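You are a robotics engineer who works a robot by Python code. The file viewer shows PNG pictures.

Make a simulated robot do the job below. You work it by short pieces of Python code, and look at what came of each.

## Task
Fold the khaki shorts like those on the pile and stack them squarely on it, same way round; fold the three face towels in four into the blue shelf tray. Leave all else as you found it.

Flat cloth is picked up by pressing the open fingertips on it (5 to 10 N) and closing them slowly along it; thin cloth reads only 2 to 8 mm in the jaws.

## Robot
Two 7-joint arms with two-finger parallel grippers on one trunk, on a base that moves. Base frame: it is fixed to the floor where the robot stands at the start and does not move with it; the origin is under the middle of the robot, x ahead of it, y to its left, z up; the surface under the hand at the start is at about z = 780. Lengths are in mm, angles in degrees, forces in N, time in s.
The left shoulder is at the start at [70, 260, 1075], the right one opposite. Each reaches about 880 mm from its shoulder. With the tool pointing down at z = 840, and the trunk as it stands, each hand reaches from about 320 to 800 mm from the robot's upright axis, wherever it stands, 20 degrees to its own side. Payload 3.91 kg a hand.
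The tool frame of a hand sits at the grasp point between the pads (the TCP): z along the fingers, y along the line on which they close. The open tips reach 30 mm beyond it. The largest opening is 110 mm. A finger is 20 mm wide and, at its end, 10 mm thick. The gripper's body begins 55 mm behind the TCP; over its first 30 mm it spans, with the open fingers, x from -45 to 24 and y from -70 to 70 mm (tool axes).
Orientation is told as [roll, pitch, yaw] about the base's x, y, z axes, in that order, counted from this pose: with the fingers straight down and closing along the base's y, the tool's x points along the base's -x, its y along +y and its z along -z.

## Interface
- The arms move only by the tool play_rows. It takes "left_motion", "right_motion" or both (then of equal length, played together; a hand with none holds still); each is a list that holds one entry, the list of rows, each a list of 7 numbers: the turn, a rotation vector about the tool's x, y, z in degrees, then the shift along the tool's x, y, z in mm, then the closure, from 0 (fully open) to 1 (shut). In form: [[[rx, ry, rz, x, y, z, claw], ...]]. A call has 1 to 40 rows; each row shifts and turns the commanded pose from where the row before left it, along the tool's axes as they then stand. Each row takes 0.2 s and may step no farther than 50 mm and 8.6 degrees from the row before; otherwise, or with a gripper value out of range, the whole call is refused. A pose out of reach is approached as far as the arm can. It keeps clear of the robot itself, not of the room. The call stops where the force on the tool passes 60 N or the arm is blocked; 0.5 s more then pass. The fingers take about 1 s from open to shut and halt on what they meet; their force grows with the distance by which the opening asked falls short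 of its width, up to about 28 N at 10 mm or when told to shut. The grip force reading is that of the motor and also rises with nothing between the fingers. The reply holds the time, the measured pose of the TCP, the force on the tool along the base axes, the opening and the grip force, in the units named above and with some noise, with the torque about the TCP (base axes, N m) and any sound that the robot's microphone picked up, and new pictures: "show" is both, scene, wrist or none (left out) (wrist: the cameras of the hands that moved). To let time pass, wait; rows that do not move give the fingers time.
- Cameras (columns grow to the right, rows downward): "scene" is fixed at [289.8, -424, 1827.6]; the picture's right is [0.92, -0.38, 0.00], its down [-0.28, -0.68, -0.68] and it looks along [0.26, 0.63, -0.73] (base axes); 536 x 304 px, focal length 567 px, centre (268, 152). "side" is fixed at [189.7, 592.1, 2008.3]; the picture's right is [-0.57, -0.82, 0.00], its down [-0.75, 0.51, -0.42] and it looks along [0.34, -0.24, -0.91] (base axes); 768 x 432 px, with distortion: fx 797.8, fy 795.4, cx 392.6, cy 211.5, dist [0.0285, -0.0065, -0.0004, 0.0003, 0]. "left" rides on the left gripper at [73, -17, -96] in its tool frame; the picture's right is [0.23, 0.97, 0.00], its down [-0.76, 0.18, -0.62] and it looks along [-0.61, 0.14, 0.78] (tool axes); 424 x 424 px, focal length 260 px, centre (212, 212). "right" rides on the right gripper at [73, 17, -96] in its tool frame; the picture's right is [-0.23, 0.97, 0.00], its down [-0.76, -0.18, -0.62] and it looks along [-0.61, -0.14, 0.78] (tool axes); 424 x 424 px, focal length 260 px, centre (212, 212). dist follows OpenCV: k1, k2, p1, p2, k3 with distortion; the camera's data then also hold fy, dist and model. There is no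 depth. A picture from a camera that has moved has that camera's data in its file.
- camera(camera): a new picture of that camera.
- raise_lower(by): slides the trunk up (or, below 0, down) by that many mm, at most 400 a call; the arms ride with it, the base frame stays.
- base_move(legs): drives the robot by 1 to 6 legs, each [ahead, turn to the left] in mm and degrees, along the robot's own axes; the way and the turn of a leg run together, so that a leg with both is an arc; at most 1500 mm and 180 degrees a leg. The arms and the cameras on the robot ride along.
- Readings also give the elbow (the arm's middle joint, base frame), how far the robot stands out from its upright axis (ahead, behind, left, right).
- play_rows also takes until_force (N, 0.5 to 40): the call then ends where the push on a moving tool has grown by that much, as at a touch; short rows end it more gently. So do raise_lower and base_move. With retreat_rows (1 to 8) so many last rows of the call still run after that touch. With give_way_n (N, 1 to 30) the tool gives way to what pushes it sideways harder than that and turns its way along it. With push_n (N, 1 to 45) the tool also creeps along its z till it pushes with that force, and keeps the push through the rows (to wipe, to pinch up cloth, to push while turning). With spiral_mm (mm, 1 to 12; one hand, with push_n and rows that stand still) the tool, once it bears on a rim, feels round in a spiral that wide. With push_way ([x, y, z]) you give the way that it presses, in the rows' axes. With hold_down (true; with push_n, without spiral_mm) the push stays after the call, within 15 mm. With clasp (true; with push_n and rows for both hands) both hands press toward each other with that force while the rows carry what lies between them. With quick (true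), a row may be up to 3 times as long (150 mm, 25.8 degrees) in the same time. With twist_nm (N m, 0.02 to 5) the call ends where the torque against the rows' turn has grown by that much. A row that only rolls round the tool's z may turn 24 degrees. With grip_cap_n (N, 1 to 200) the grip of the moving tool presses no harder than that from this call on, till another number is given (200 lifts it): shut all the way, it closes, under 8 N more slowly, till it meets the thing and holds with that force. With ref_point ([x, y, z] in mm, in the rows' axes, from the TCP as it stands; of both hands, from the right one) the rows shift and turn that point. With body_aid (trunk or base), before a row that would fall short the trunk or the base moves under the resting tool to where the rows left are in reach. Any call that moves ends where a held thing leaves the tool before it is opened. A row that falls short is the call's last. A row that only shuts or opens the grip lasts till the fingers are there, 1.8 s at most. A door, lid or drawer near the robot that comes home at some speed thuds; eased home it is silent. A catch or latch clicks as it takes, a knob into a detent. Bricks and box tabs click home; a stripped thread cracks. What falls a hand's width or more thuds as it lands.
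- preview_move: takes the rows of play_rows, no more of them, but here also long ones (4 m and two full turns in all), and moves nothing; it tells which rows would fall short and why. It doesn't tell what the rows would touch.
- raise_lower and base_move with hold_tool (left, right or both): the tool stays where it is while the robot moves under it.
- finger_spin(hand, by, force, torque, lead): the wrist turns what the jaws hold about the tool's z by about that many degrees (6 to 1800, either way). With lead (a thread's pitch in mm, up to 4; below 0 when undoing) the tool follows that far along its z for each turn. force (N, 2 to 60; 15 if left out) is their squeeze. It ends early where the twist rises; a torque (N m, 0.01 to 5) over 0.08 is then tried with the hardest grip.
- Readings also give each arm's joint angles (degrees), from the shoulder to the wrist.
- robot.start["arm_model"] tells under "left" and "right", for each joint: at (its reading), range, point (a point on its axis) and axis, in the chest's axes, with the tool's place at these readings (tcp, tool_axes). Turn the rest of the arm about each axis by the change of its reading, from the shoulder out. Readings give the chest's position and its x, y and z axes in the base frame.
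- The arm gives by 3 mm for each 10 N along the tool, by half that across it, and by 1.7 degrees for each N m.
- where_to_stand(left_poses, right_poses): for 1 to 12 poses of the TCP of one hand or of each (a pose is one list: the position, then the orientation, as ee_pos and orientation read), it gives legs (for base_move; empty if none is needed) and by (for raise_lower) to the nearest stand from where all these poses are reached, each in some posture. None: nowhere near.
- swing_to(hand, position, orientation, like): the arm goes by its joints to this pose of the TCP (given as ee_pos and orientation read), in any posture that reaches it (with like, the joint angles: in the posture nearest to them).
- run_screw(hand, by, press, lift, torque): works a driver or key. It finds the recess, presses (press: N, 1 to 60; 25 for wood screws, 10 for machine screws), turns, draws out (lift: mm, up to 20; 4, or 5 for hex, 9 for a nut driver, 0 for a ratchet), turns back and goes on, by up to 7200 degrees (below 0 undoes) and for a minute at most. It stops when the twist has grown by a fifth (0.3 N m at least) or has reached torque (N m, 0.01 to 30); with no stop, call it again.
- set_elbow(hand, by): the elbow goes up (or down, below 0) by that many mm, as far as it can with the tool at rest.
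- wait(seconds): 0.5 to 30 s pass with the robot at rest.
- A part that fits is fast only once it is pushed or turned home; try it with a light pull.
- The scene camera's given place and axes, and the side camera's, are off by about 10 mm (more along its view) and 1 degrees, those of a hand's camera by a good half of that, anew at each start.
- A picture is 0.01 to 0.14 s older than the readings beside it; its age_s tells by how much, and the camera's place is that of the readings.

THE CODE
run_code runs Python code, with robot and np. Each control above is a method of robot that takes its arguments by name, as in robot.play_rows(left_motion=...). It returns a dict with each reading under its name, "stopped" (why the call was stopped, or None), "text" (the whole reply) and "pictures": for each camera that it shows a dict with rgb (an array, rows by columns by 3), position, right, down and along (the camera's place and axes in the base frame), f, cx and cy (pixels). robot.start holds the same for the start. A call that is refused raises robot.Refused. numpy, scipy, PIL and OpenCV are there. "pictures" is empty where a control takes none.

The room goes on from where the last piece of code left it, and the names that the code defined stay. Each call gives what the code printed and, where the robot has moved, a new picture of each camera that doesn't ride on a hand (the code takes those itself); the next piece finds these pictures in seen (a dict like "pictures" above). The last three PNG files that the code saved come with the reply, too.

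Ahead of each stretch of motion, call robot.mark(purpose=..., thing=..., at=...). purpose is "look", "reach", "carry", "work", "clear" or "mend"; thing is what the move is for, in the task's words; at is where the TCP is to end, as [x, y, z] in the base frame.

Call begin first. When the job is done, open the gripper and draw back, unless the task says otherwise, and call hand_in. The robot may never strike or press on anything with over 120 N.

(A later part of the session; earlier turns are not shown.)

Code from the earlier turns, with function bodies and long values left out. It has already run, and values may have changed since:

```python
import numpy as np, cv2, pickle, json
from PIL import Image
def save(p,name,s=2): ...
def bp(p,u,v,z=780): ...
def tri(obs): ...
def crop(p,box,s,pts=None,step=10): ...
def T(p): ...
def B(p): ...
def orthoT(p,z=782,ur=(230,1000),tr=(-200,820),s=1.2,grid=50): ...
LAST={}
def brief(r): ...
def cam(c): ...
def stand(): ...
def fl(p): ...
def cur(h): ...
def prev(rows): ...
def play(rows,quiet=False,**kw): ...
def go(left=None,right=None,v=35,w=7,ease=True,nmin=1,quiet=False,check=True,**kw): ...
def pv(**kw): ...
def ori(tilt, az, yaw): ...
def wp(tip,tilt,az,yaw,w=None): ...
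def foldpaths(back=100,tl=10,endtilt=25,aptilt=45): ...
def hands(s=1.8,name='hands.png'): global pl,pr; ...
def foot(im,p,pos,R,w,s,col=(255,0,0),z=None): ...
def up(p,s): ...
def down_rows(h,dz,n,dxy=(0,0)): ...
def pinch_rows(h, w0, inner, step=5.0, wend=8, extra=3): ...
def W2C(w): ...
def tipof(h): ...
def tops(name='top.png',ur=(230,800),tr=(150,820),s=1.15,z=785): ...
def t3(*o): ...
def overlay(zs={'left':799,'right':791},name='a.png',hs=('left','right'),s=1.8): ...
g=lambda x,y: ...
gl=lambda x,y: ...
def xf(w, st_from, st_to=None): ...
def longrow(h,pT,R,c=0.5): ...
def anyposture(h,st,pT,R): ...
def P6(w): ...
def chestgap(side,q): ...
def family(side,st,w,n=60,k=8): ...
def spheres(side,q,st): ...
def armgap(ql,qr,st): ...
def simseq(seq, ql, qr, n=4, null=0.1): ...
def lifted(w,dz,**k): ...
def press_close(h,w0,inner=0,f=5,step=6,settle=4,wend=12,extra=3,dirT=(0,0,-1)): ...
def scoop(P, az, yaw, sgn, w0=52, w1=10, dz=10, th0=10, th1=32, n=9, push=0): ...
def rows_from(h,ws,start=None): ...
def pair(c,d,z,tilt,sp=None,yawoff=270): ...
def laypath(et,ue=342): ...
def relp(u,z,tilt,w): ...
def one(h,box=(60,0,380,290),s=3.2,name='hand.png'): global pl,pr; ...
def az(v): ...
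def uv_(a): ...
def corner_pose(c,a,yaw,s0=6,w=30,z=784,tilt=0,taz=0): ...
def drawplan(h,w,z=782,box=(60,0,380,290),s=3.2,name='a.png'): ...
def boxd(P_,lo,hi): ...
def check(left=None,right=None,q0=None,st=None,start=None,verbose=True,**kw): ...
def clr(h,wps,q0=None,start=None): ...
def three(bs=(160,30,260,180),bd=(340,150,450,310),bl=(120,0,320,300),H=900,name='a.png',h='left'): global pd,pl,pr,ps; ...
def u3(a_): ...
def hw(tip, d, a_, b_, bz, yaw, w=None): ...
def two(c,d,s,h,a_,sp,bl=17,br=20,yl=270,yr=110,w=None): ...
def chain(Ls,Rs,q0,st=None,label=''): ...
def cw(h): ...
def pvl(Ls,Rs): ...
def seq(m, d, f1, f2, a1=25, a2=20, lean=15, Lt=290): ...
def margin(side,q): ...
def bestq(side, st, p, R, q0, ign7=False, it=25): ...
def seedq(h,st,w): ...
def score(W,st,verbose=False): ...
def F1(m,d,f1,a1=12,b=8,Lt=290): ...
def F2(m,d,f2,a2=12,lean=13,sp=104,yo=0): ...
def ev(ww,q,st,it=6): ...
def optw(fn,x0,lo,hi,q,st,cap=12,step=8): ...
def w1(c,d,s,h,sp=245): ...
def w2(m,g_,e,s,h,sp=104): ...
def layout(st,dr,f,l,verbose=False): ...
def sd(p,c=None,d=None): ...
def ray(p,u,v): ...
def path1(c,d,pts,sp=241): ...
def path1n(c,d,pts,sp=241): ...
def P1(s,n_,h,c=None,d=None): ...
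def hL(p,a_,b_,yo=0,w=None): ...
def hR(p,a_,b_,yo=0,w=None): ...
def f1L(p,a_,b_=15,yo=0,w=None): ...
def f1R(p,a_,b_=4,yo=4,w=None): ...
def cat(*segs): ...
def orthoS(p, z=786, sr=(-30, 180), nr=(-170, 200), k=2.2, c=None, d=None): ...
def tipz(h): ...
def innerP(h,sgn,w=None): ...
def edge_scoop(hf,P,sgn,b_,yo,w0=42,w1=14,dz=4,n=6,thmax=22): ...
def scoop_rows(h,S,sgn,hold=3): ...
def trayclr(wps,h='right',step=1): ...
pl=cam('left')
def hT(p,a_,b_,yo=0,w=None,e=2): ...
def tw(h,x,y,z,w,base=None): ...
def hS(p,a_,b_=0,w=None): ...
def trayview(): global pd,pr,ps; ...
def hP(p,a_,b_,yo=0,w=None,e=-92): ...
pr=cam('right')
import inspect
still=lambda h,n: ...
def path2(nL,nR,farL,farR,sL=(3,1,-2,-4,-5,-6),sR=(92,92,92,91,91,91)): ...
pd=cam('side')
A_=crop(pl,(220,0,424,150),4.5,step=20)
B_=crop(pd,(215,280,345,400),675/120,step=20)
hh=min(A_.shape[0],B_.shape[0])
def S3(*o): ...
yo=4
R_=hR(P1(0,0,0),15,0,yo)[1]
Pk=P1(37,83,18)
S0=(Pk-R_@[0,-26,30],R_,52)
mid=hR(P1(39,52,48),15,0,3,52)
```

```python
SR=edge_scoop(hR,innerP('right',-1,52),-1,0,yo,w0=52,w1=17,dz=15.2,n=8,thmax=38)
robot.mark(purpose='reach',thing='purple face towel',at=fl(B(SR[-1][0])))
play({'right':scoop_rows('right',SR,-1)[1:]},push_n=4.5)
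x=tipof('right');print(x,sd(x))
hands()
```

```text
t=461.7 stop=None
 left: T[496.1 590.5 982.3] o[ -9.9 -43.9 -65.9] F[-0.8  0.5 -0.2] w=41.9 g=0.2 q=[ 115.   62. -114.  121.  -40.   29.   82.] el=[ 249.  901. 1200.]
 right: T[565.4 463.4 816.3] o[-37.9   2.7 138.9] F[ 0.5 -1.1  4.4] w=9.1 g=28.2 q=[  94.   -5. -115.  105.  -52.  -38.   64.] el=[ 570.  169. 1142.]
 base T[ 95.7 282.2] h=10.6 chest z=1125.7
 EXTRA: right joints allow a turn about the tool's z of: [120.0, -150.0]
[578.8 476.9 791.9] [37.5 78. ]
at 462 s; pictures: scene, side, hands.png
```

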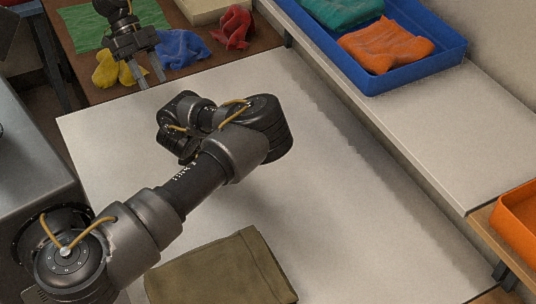

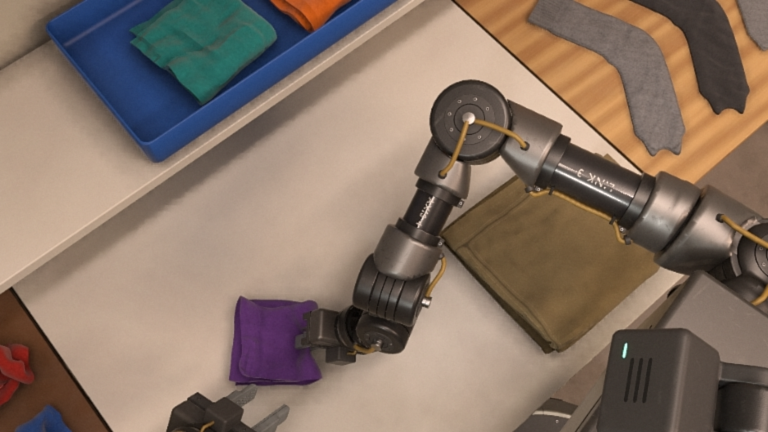

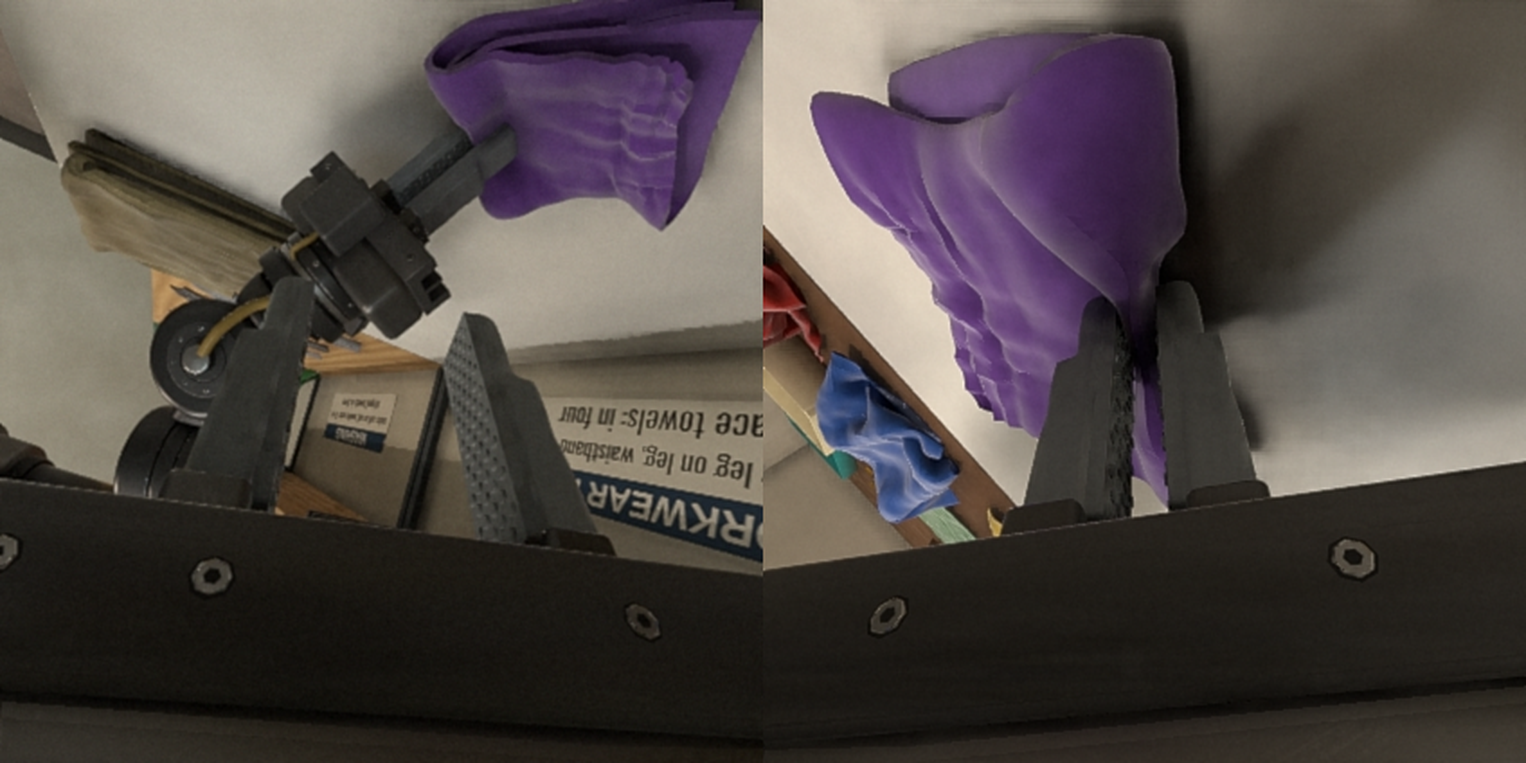

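```python
for h in('left','right'):
    a_,ra=spheres(h,np.array(LAST[h+'_joint angles'],float),stand());print(h,(a_[:,0]+ra).max().round())
    assert (a_[:,0]+ra).max()<725
robot.mark(purpose='carry',thing='purple face towel',at=fl(B(cur('right')[0]+[0,0,275])))
brief(robot.raise_lower(by=275))
hands()
```

```text
left 563.0
right 627.0
t=465.4 stop=None
 left: T[ 496.4  591.1 1255.9] o[-10.  -43.9 -65.8] F[-1.1  0.7 -0.3] w=41.9 g=0.1 q=[ 115.   62. -114.  121.  -40.   29.   82.] el=[ 250.  901. 1475.]
 right: T[ 565.7  464.5 1089.2] o[-37.6   2.7 138.9] F[ 0.6 -1.   0.6] w=9.0 g=27.8 q=[  94.   -5. -115.  104.  -52.  -38.   64.] el=[ 570.  170. 1417.]
 base T[ 95.7 282.2] h=10.6 chest z=1400.7
at 466 s; pictures: scene, side, hands.png
```

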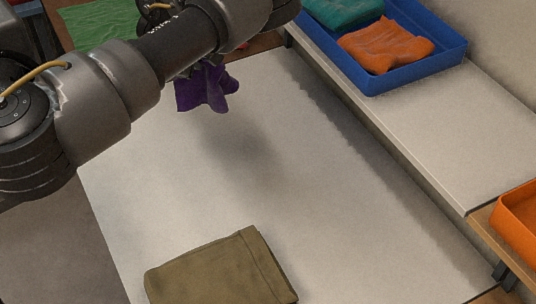

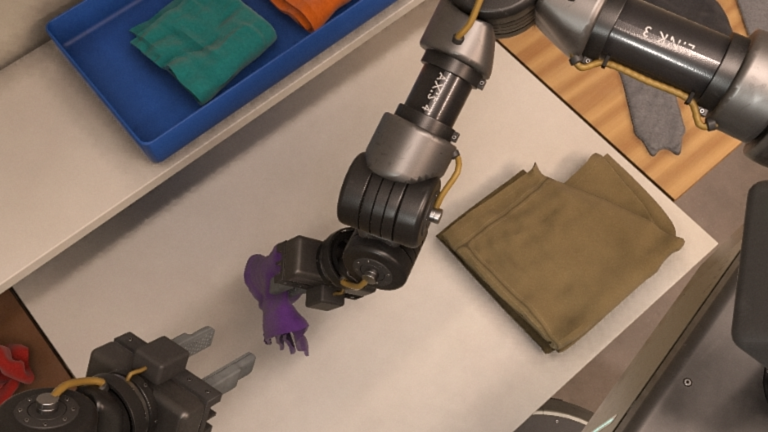

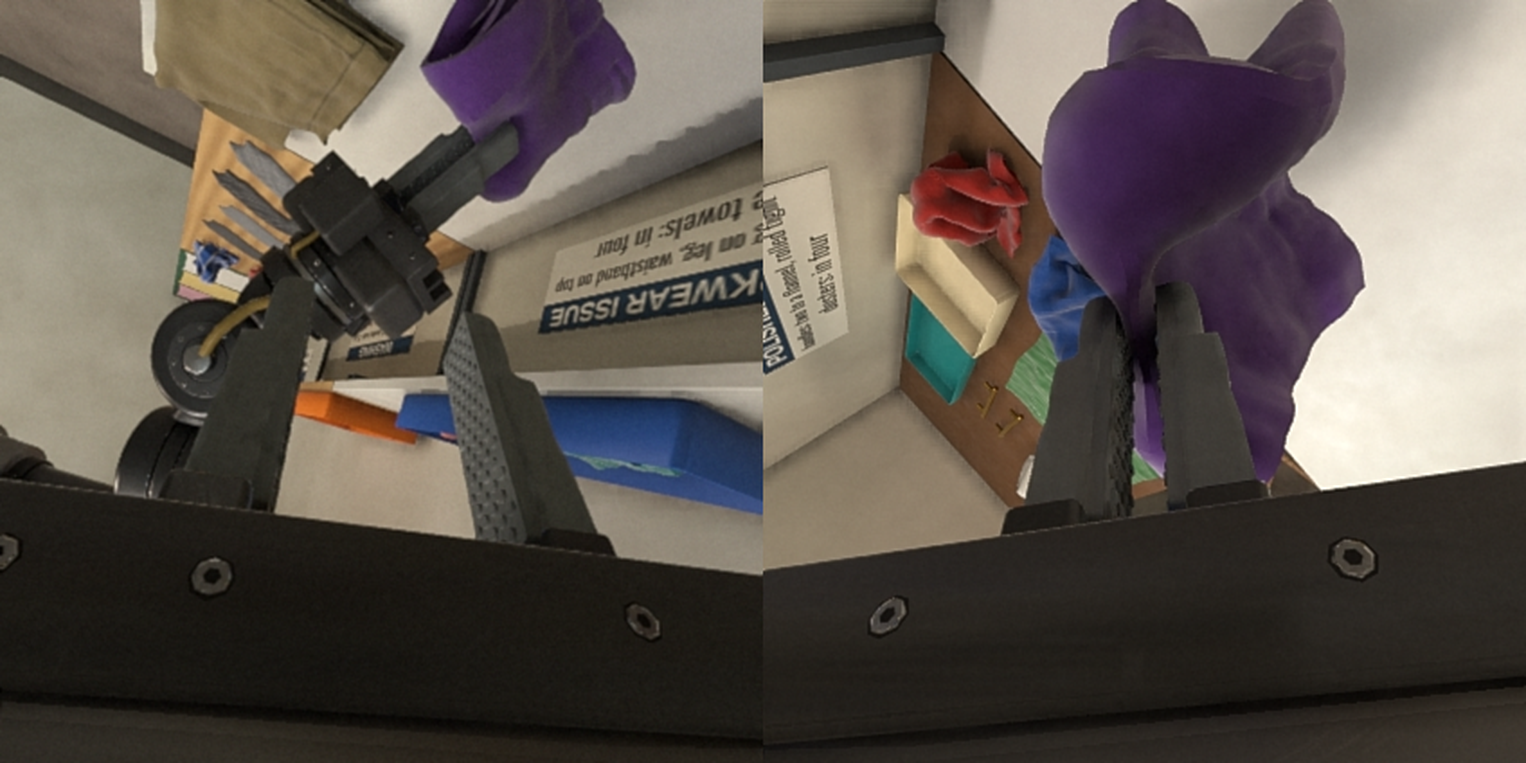

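```python
pd=cam('side');ps=cam('scene')
Image.fromarray(np.hstack([crop(pd,(220,230,360,370),5,step=20),crop(ps,(160,40,260,140),7,step=20)])).save('b.png')
a=orthoT(pd,1200,(740,980),(110,520),2);b=orthoT(ps,1200,(740,980),(110,520),2)
save(np.vstack([a,b]),'o.png',1)
print(tipof('right'))
```

```text
[ 579.   478.  1064.7]
at 466 s; pictures: b.png, o.png
```

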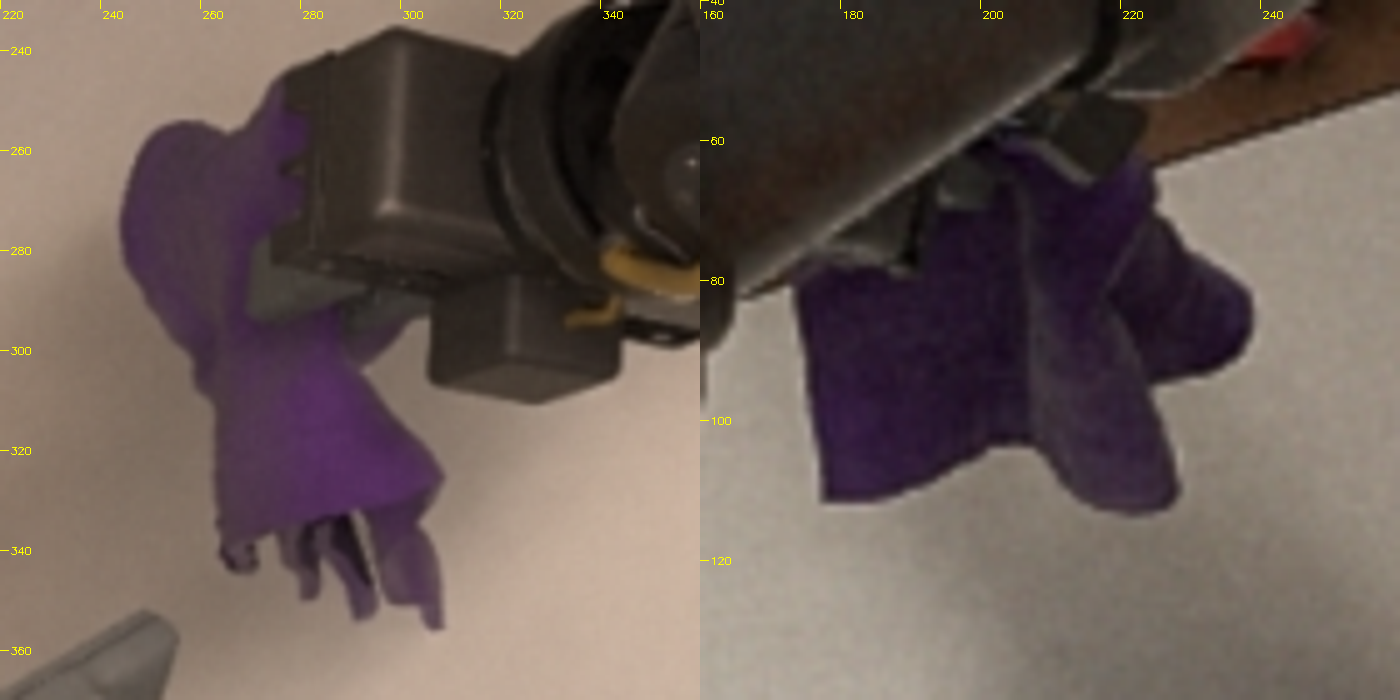

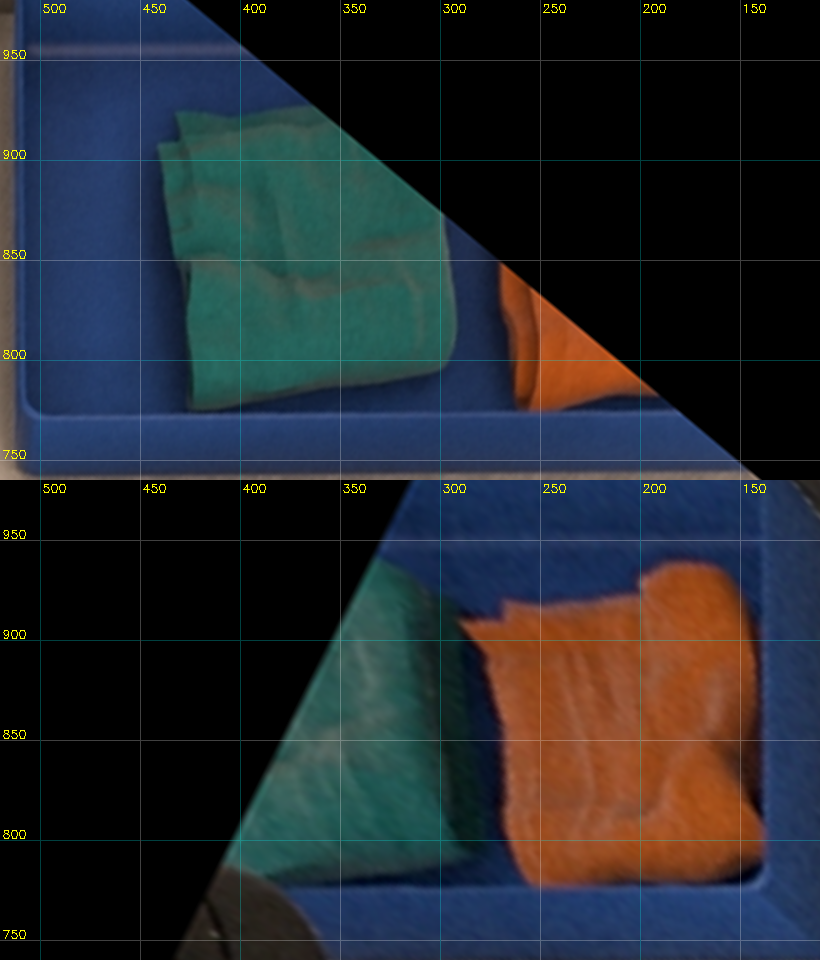

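```python
TT=366
W1=[wp([605,420,1215],38,35,125),wp([660,395,1355],42,20,108),wp([790,378,1396],48,8,97),hw([900,TT+6,1390],4,54,2,94,94),hw([936,TT+7,1360],4,55,2,94,94)]
trayclr(W1);q=check(right=W1,v=40);print(pv(right=W1,v=40))
```

```text
err 0.0 tray/wall/shelf [126.  30. 143.] [ 113.   -5. -118.   45.  -54.   -9.   60.]
n 18 err 0.0 armgap 85.0 @ 1 shelf L/R [214. 120.] table [445. 265.] 
 qL [ 115.   62. -114.  121.  -40.   29.   82.] qR [ 113.   -5. -118.   45.  -54.   -9.   60.]
every row is in reach
at 466 s; pictures: scene, side
```

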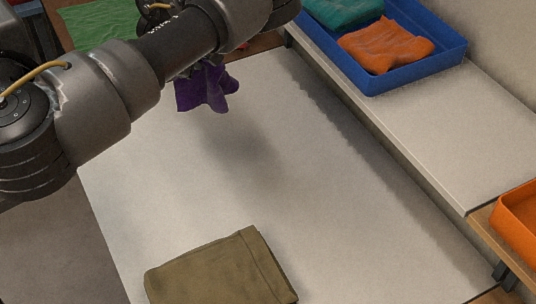

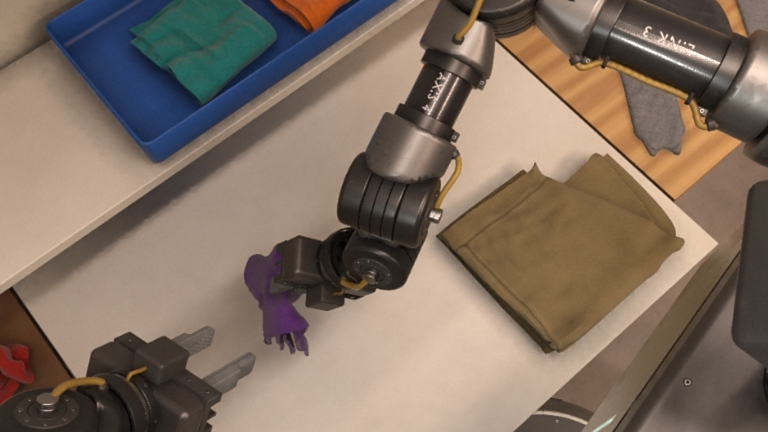

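```python
robot.mark(purpose='carry',thing='purple face towel',at=fl(B(W1[-1][0])))
go(right=W1,v=36)
print(tipof('right'))
hands();trayview()
```

```text
t=470.1 stop=None
 left: T[ 496.5  590.8 1256.9] o[ -9.9 -43.9 -65.9] F[-1.3  0.6  0. ] w=41.9 g=0.1 q=[ 115.   62. -114.  121.  -40.   29.   82.] el=[ 250.  901. 1475.]
 right: T[ 910.3  370.7 1378.4] o[-54.7  -1.   95.8] F[1.3 0.3 0.4] w=8.7 g=27.4 q=[ 114.   -6. -121.   47.  -53.   -7.   63.] el=[ 544.  166. 1540.]
 base T[ 95.7 282.2] h=10.6 chest z=1400.8
 EXTRA: right joints allow a turn about the tool's z of: [290.0, -250.0]
[ 935.5  373.6 1360.5]
at 471 s; pictures: scene, side, hands.png, a.png
```

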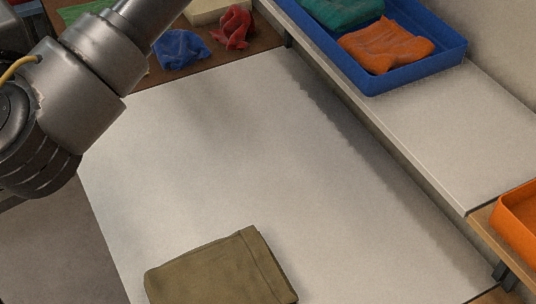

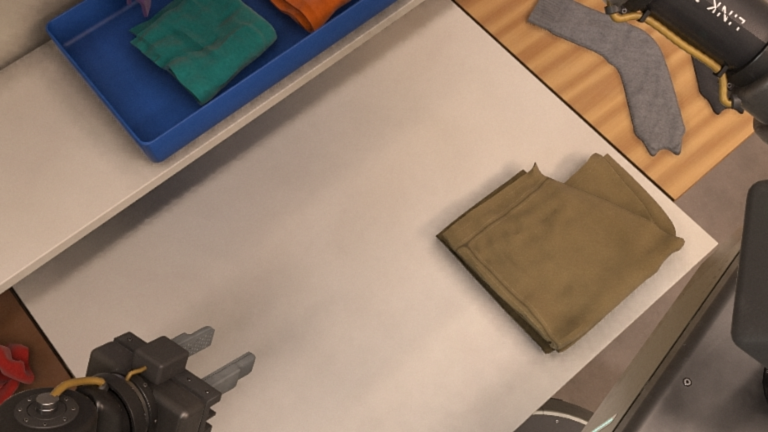

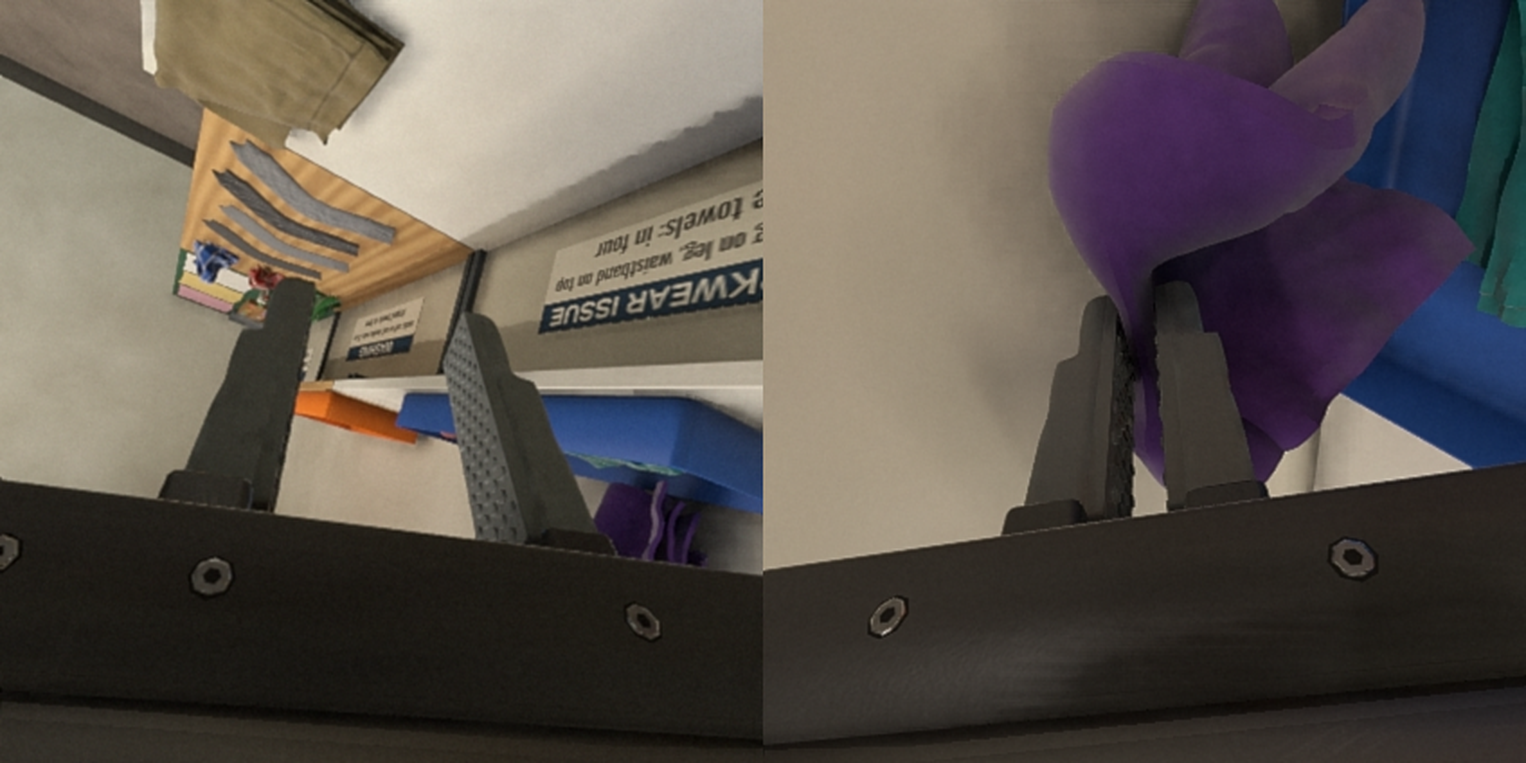

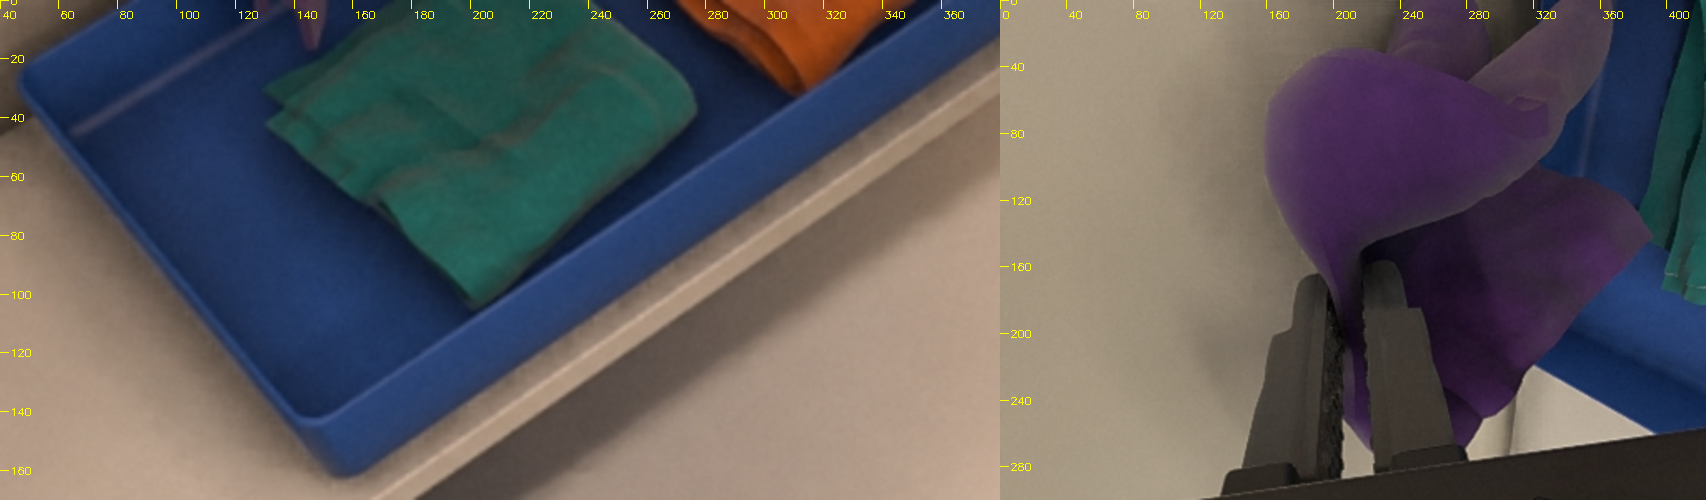

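```python
t3((pd,146,17),(pr,391,142),(pl,367,267))
t3((pd,146,17),(pr,391,142))
Image.fromarray(np.hstack([crop(pr,(324,60,424,220),5,step=10),crop(pl,(304,220,424,320),8,step=10)])).save('b.png')
Image.fromarray(crop(pd,(100,0,290,110),7,step=10)).save('a.png')
```

```text
[ 903.6  407.  1225. ] [array([3.8, 0.3]), array([-3.2,  2.3]), array([1.5, 0.3])]
[ 905.8  408.7 1222. ] [array([2.3, 1.4]), array([-4.8,  1.6])]
at 471 s; pictures: b.png, a.png
```

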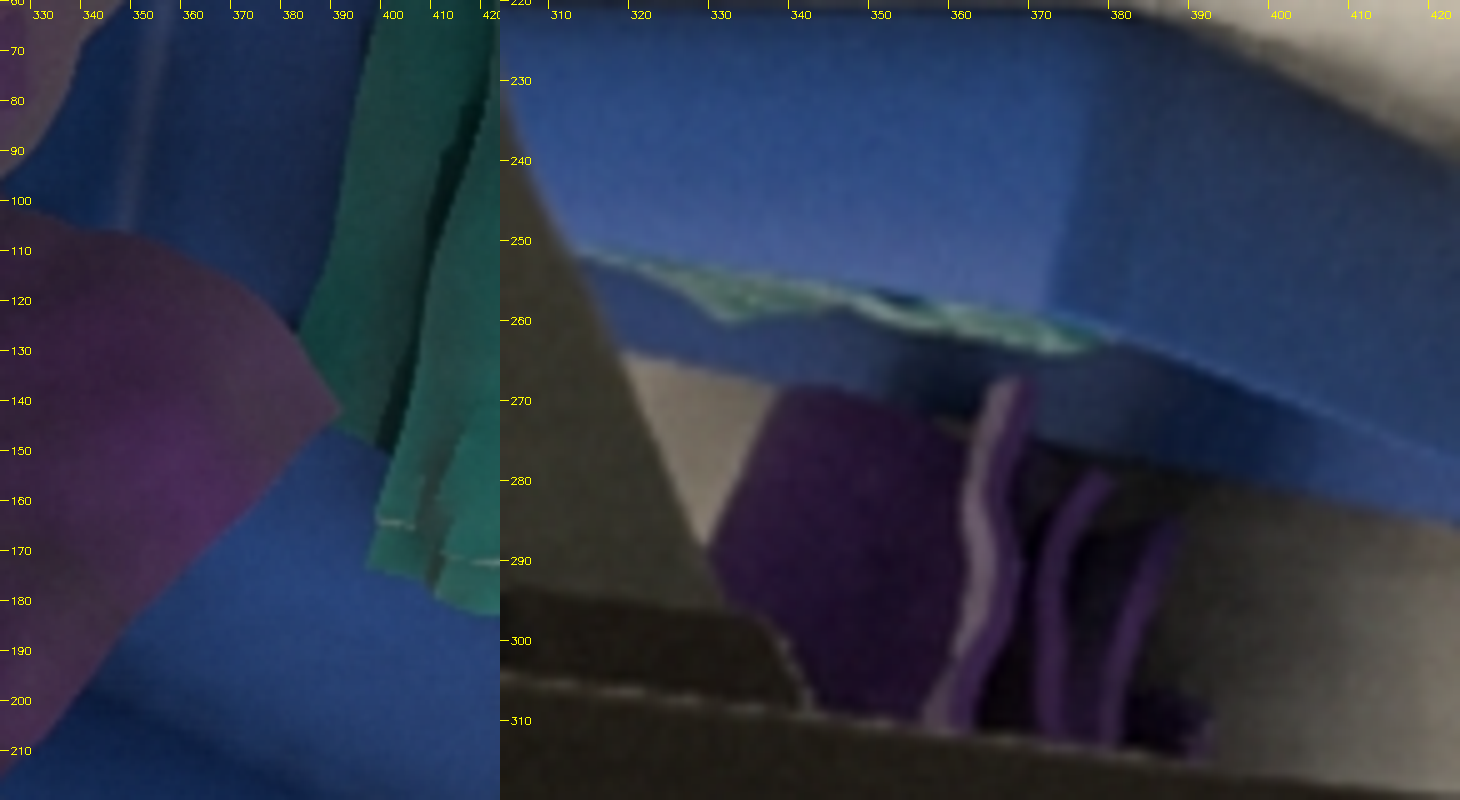

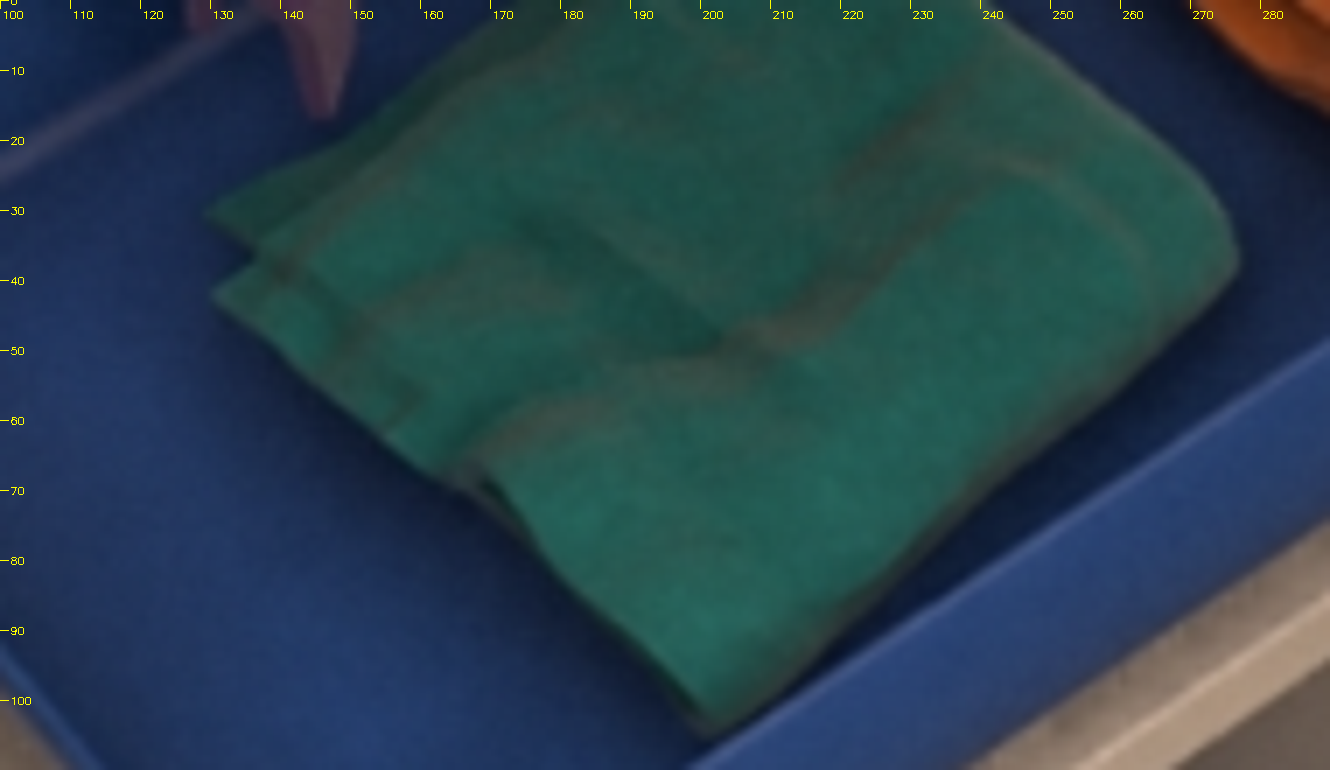

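```python
t3((pd,130,42),(pr,397,173))
t3((pd,130,42),(pr,397,173),(pl,379,261))
hD=lambda u,z,a,b=2,w=None,dt=0:hw([u,TT+(u-840)*0.07+dt,z],4,a,b,94,94,w)
W2=[hD(953,1351,55),hD(948,1338,54),hD(908,1326,52),hD(880,1308,48)]
W3=[hD(850,1277,43),hD(828,1248,38,3),hD(814,1229,35,4)]
trayclr(W2);trayclr(W2+W3);print(pv(right=W2+W3,v=17,w=5))
```

```text
[ 898.4  441.5 1208. ] [array([2.2, 1.3]), array([-4.1,  1.1])]
[ 893.6  436.8 1213.5] [array([ 6.3, -1. ]), array([0.3, 1.7]), array([4.7, 1.4])]
err 0.0 tray/wall/shelf [ 88.  15. 140.] [ 111.    0. -109.   61.  -63.  -16.   67.]
err 0.0 tray/wall/shelf [44. 16. 87.] [ 107.    3. -107.   72.  -67.  -12.   74.]
every row is in reach
at 471 s; pictures: scene, side
```

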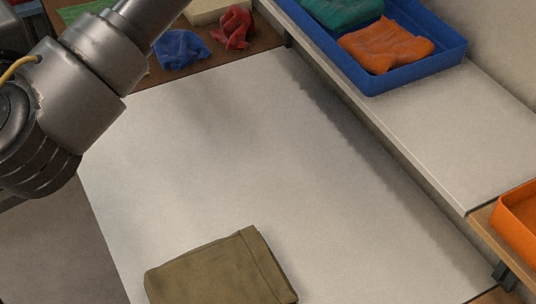

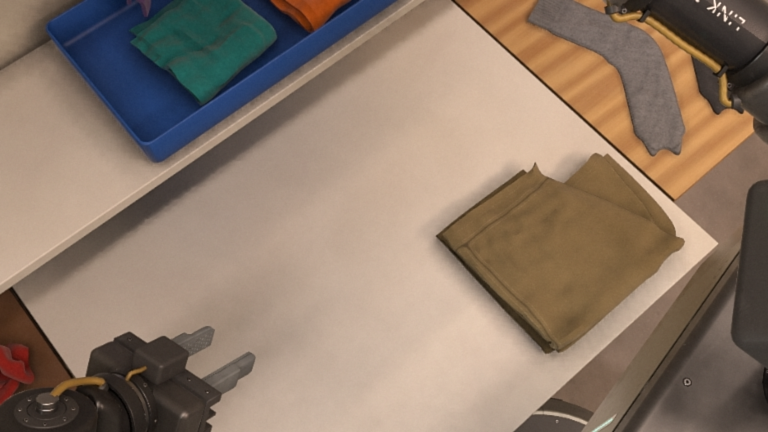

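```python
W2=[hD(951,1352,55),hD(946,1340,54),hD(908,1328,52),hD(880,1310,48)]
robot.mark(purpose='carry',thing='purple face towel',at=fl(B(W3[-1][0])))
go(right=W2,v=15,w=5)
print(tipof('right'))
hands();trayview()
```

```text
t=473.5 stop=None
 left: T[ 496.5  590.8 1256.8] o[ -9.9 -43.9 -65.9] F[-1.2  0.6  0. ] w=41.9 g=0.1 q=[ 115.   62. -114.  121.  -40.   29.   82.] el=[ 249.  901. 1475.]
 right: T[ 857.5  366.5 1330. ] o[-48.4  -1.6  95.3] F[1.4 0.  0.4] w=8.7 g=27.4 q=[ 114.   -1. -116.   63.  -60.  -12.   72.] el=[ 552.  138. 1542.]
 base T[ 95.7 282.2] h=10.6 chest z=1400.8
 EXTRA: right joints allow a turn about the tool's z of: [300.0, -260.0]
[ 880.5  369.2 1309.4]
at 474 s; pictures: scene, side, hands.png, a.png
```

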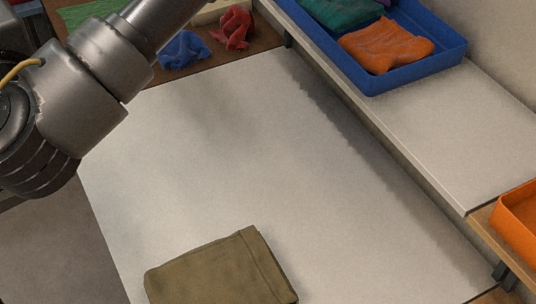

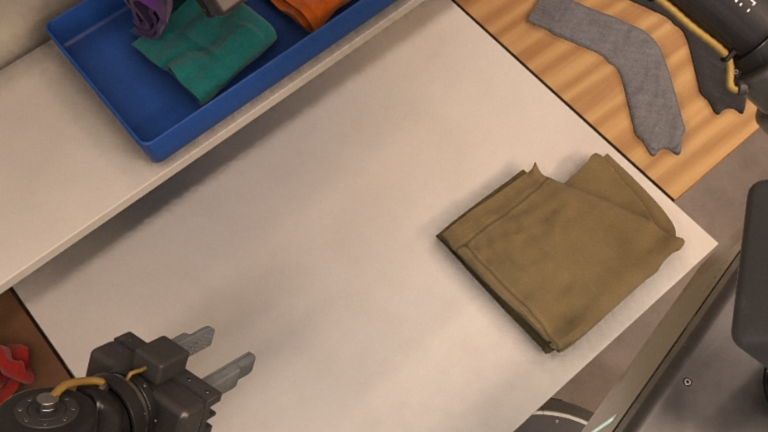

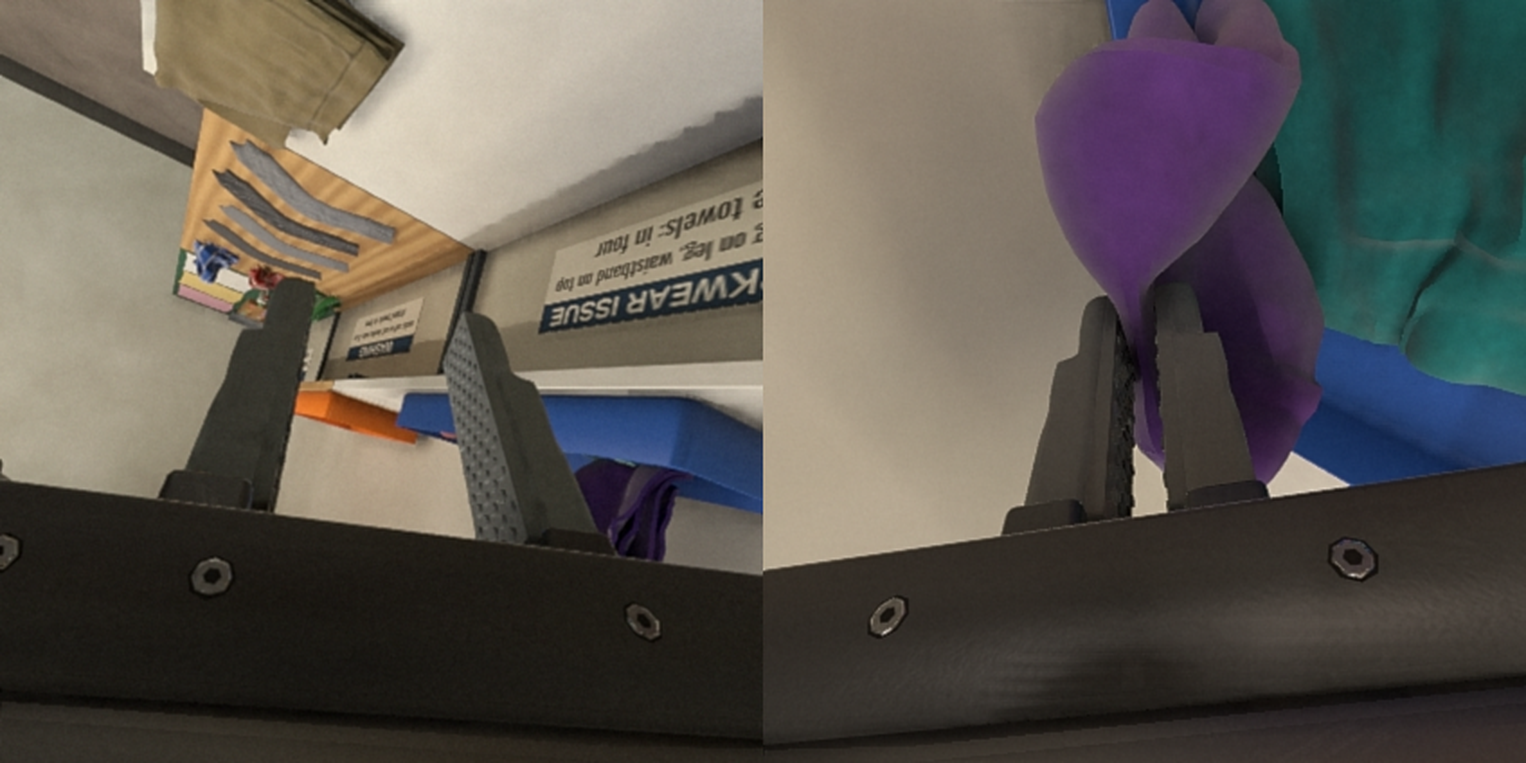

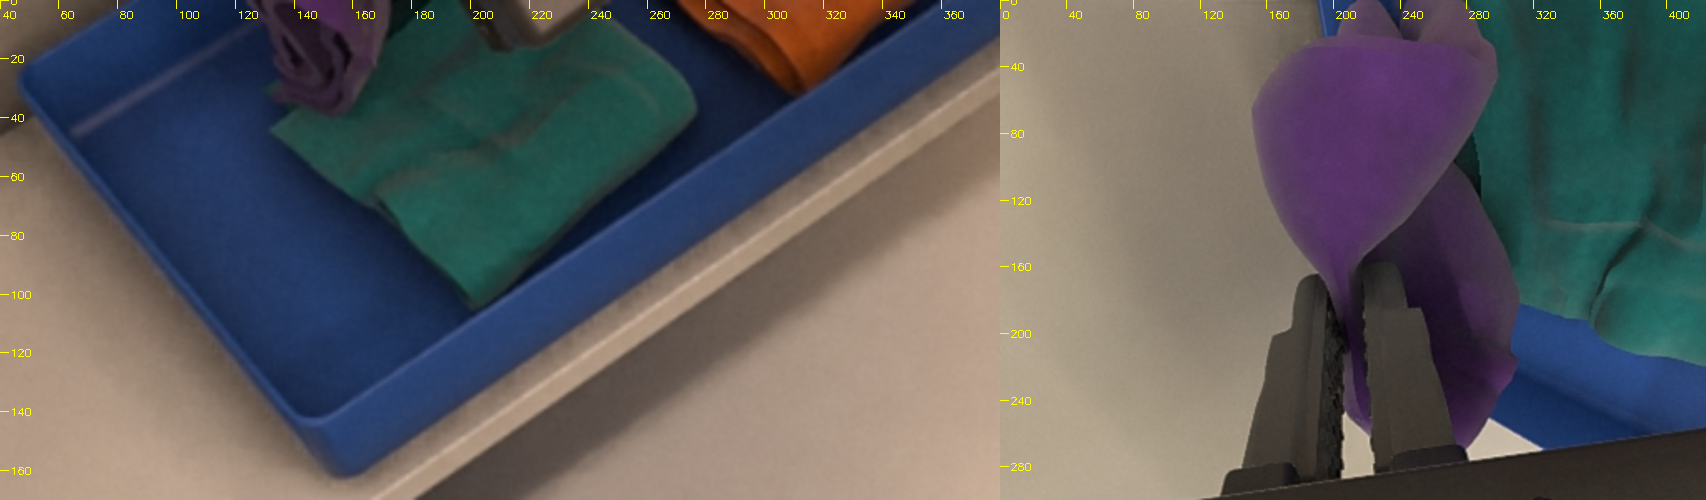

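```python
W3=[hD(850,1281,44),hD(826,1254,40,3),hD(811,1235,38,3)]
trayclr(W3)
robot.mark(purpose='carry',thing='purple face towel',at=fl(B(W3[-1][0])))
go(right=W3,v=15,w=5)
print(tipof('right'))
hands();trayview()
```

```text
err 0.0 tray/wall/shelf [49. 83. 90.] [ 109.    3. -110.   75.  -66.  -13.   78.]
t=475.9 stop=None
 left: T[ 496.4  590.9 1256.8] o[ -9.9 -43.9 -65.9] F[-1.   0.5  0. ] w=41.9 g=0.0 q=[ 115.   62. -114.  121.  -40.   29.   82.] el=[ 249.  901. 1475.]
 right: T[ 792.6  360.1 1260.2] o[-38.1  -2.3  95.9] F[1.4 0.2 0.8] w=8.6 g=26.7 q=[ 110.    3. -112.   77.  -65.  -12.   80.] el=[ 565.  116. 1522.]
 base T[ 95.7 282.2] h=10.6 chest z=1400.8
 EXTRA: right joints allow a turn about the tool's z of: [100.0, -270.0]
[ 811.5  363.1 1235.8]
at 476 s; pictures: scene, side, hands.png, a.png
```

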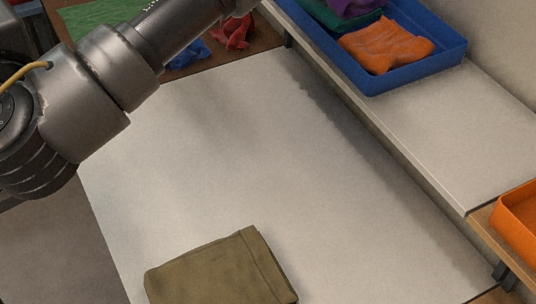

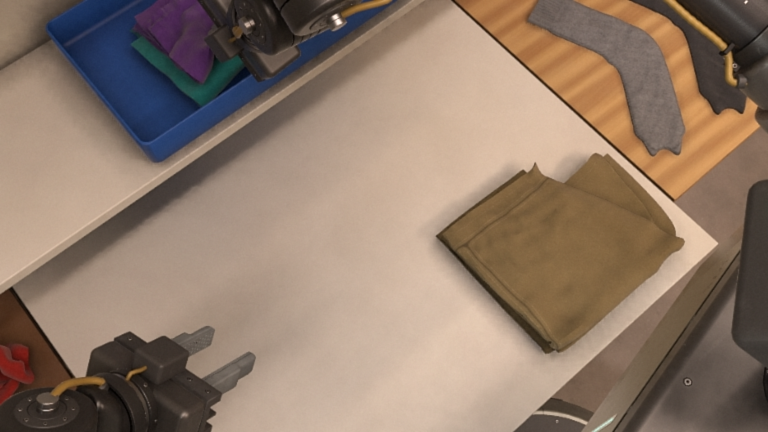

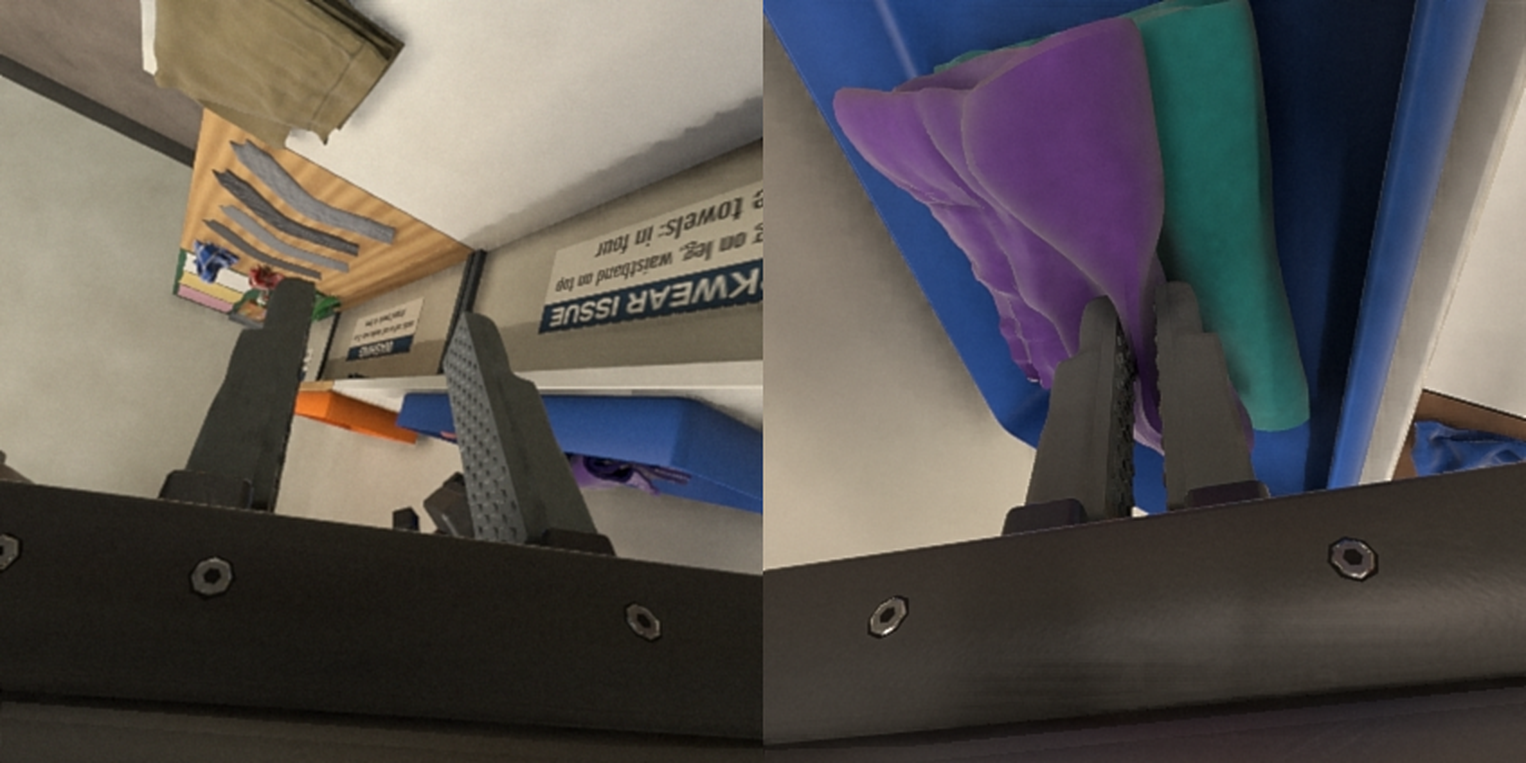

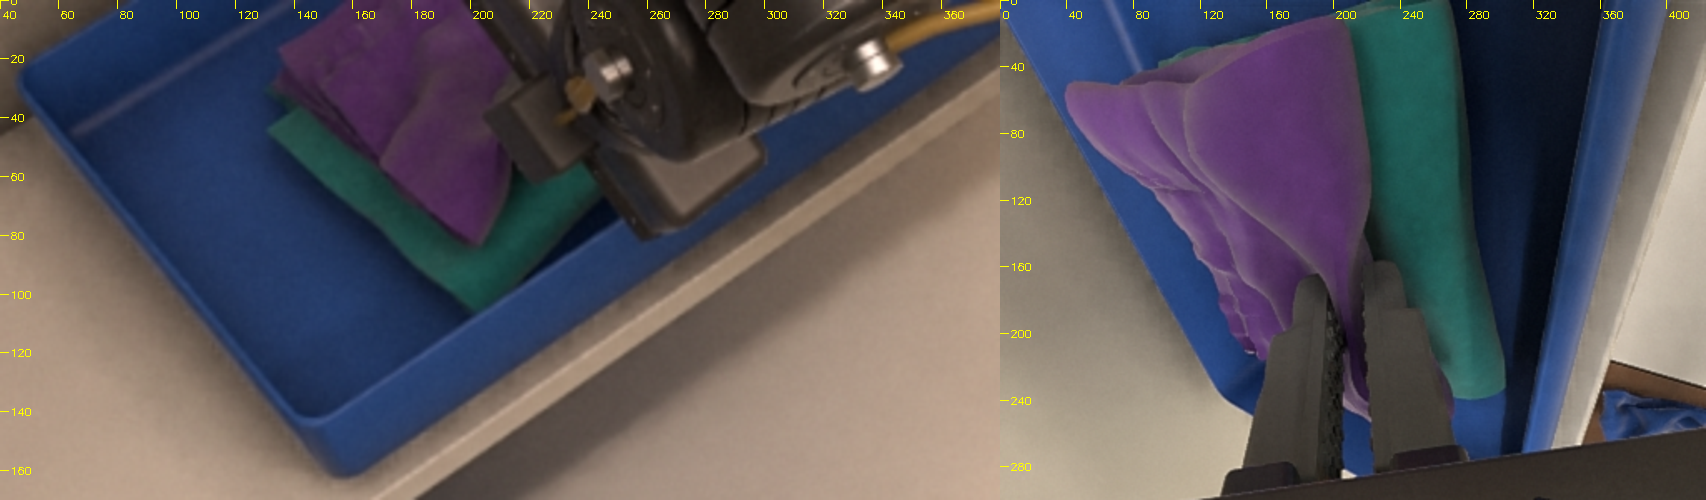

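```python
Image.fromarray(np.hstack([crop(pd,(110,0,250,110),7,step=10),crop(pl,(304,235,404,290),7,step=10).repeat(2,0)[:770]])).save('a.png')
a=orthoT(pd,1220,(740,980),(260,470),3);b=orthoT(pr,1220,(740,980),(260,470),3)
save(np.hstack([a,b]),'o.png',1)
t3((pd,201,83),(pr,272,245))
t3((pd,201,105),(pr,300,238))
for px in[(270,10),(275,60),(282,120),(292,180),(302,230)]:
    print([T(bp(pr,*px,z=z))[:2] for z in(1192,1200)])
for px in[(355,30),(340,130),(318,260)]:
    print('wall',[T(bp(pr,*px,z=z))[:2] for z in(1181,1228)])
for px in[(375,30),(356,130),(332,260)]:
    print('rim',[T(bp(pr,*px,z=z))[:2] for z in(1228,)])
```

```text
[ 780.2  413.9 1228.2] [array([1.3, 1.5]), array([-3.5,  0.4])]
[ 770.7  426.4 1204.8] [array([1.5, 1.4]), array([-3.5,  0.6])]
[array([797.7, 298.2]), array([793.6, 297. ])]
[array([795., 318.]), array([791.1, 315.6])]
[array([790.3, 348. ]), array([786.7, 343.7])]
[array([782. , 387.4]), array([778.9, 380.8])]
[array([771.6, 430.6]), array([769.2, 421.3])]
wall [array([763.7, 309.1]), array([753., 299.])]
wall [array([761.7, 354.6]), array([751.7, 329.4])]
wall [array([758.5, 473. ]), array([749.5, 408.5])]
rim [array([747.9, 299.2])]
rim [array([746.5, 328.5])]
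rim [array([742.7, 403.6])]
at 476 s; pictures: a.png, o.png
```

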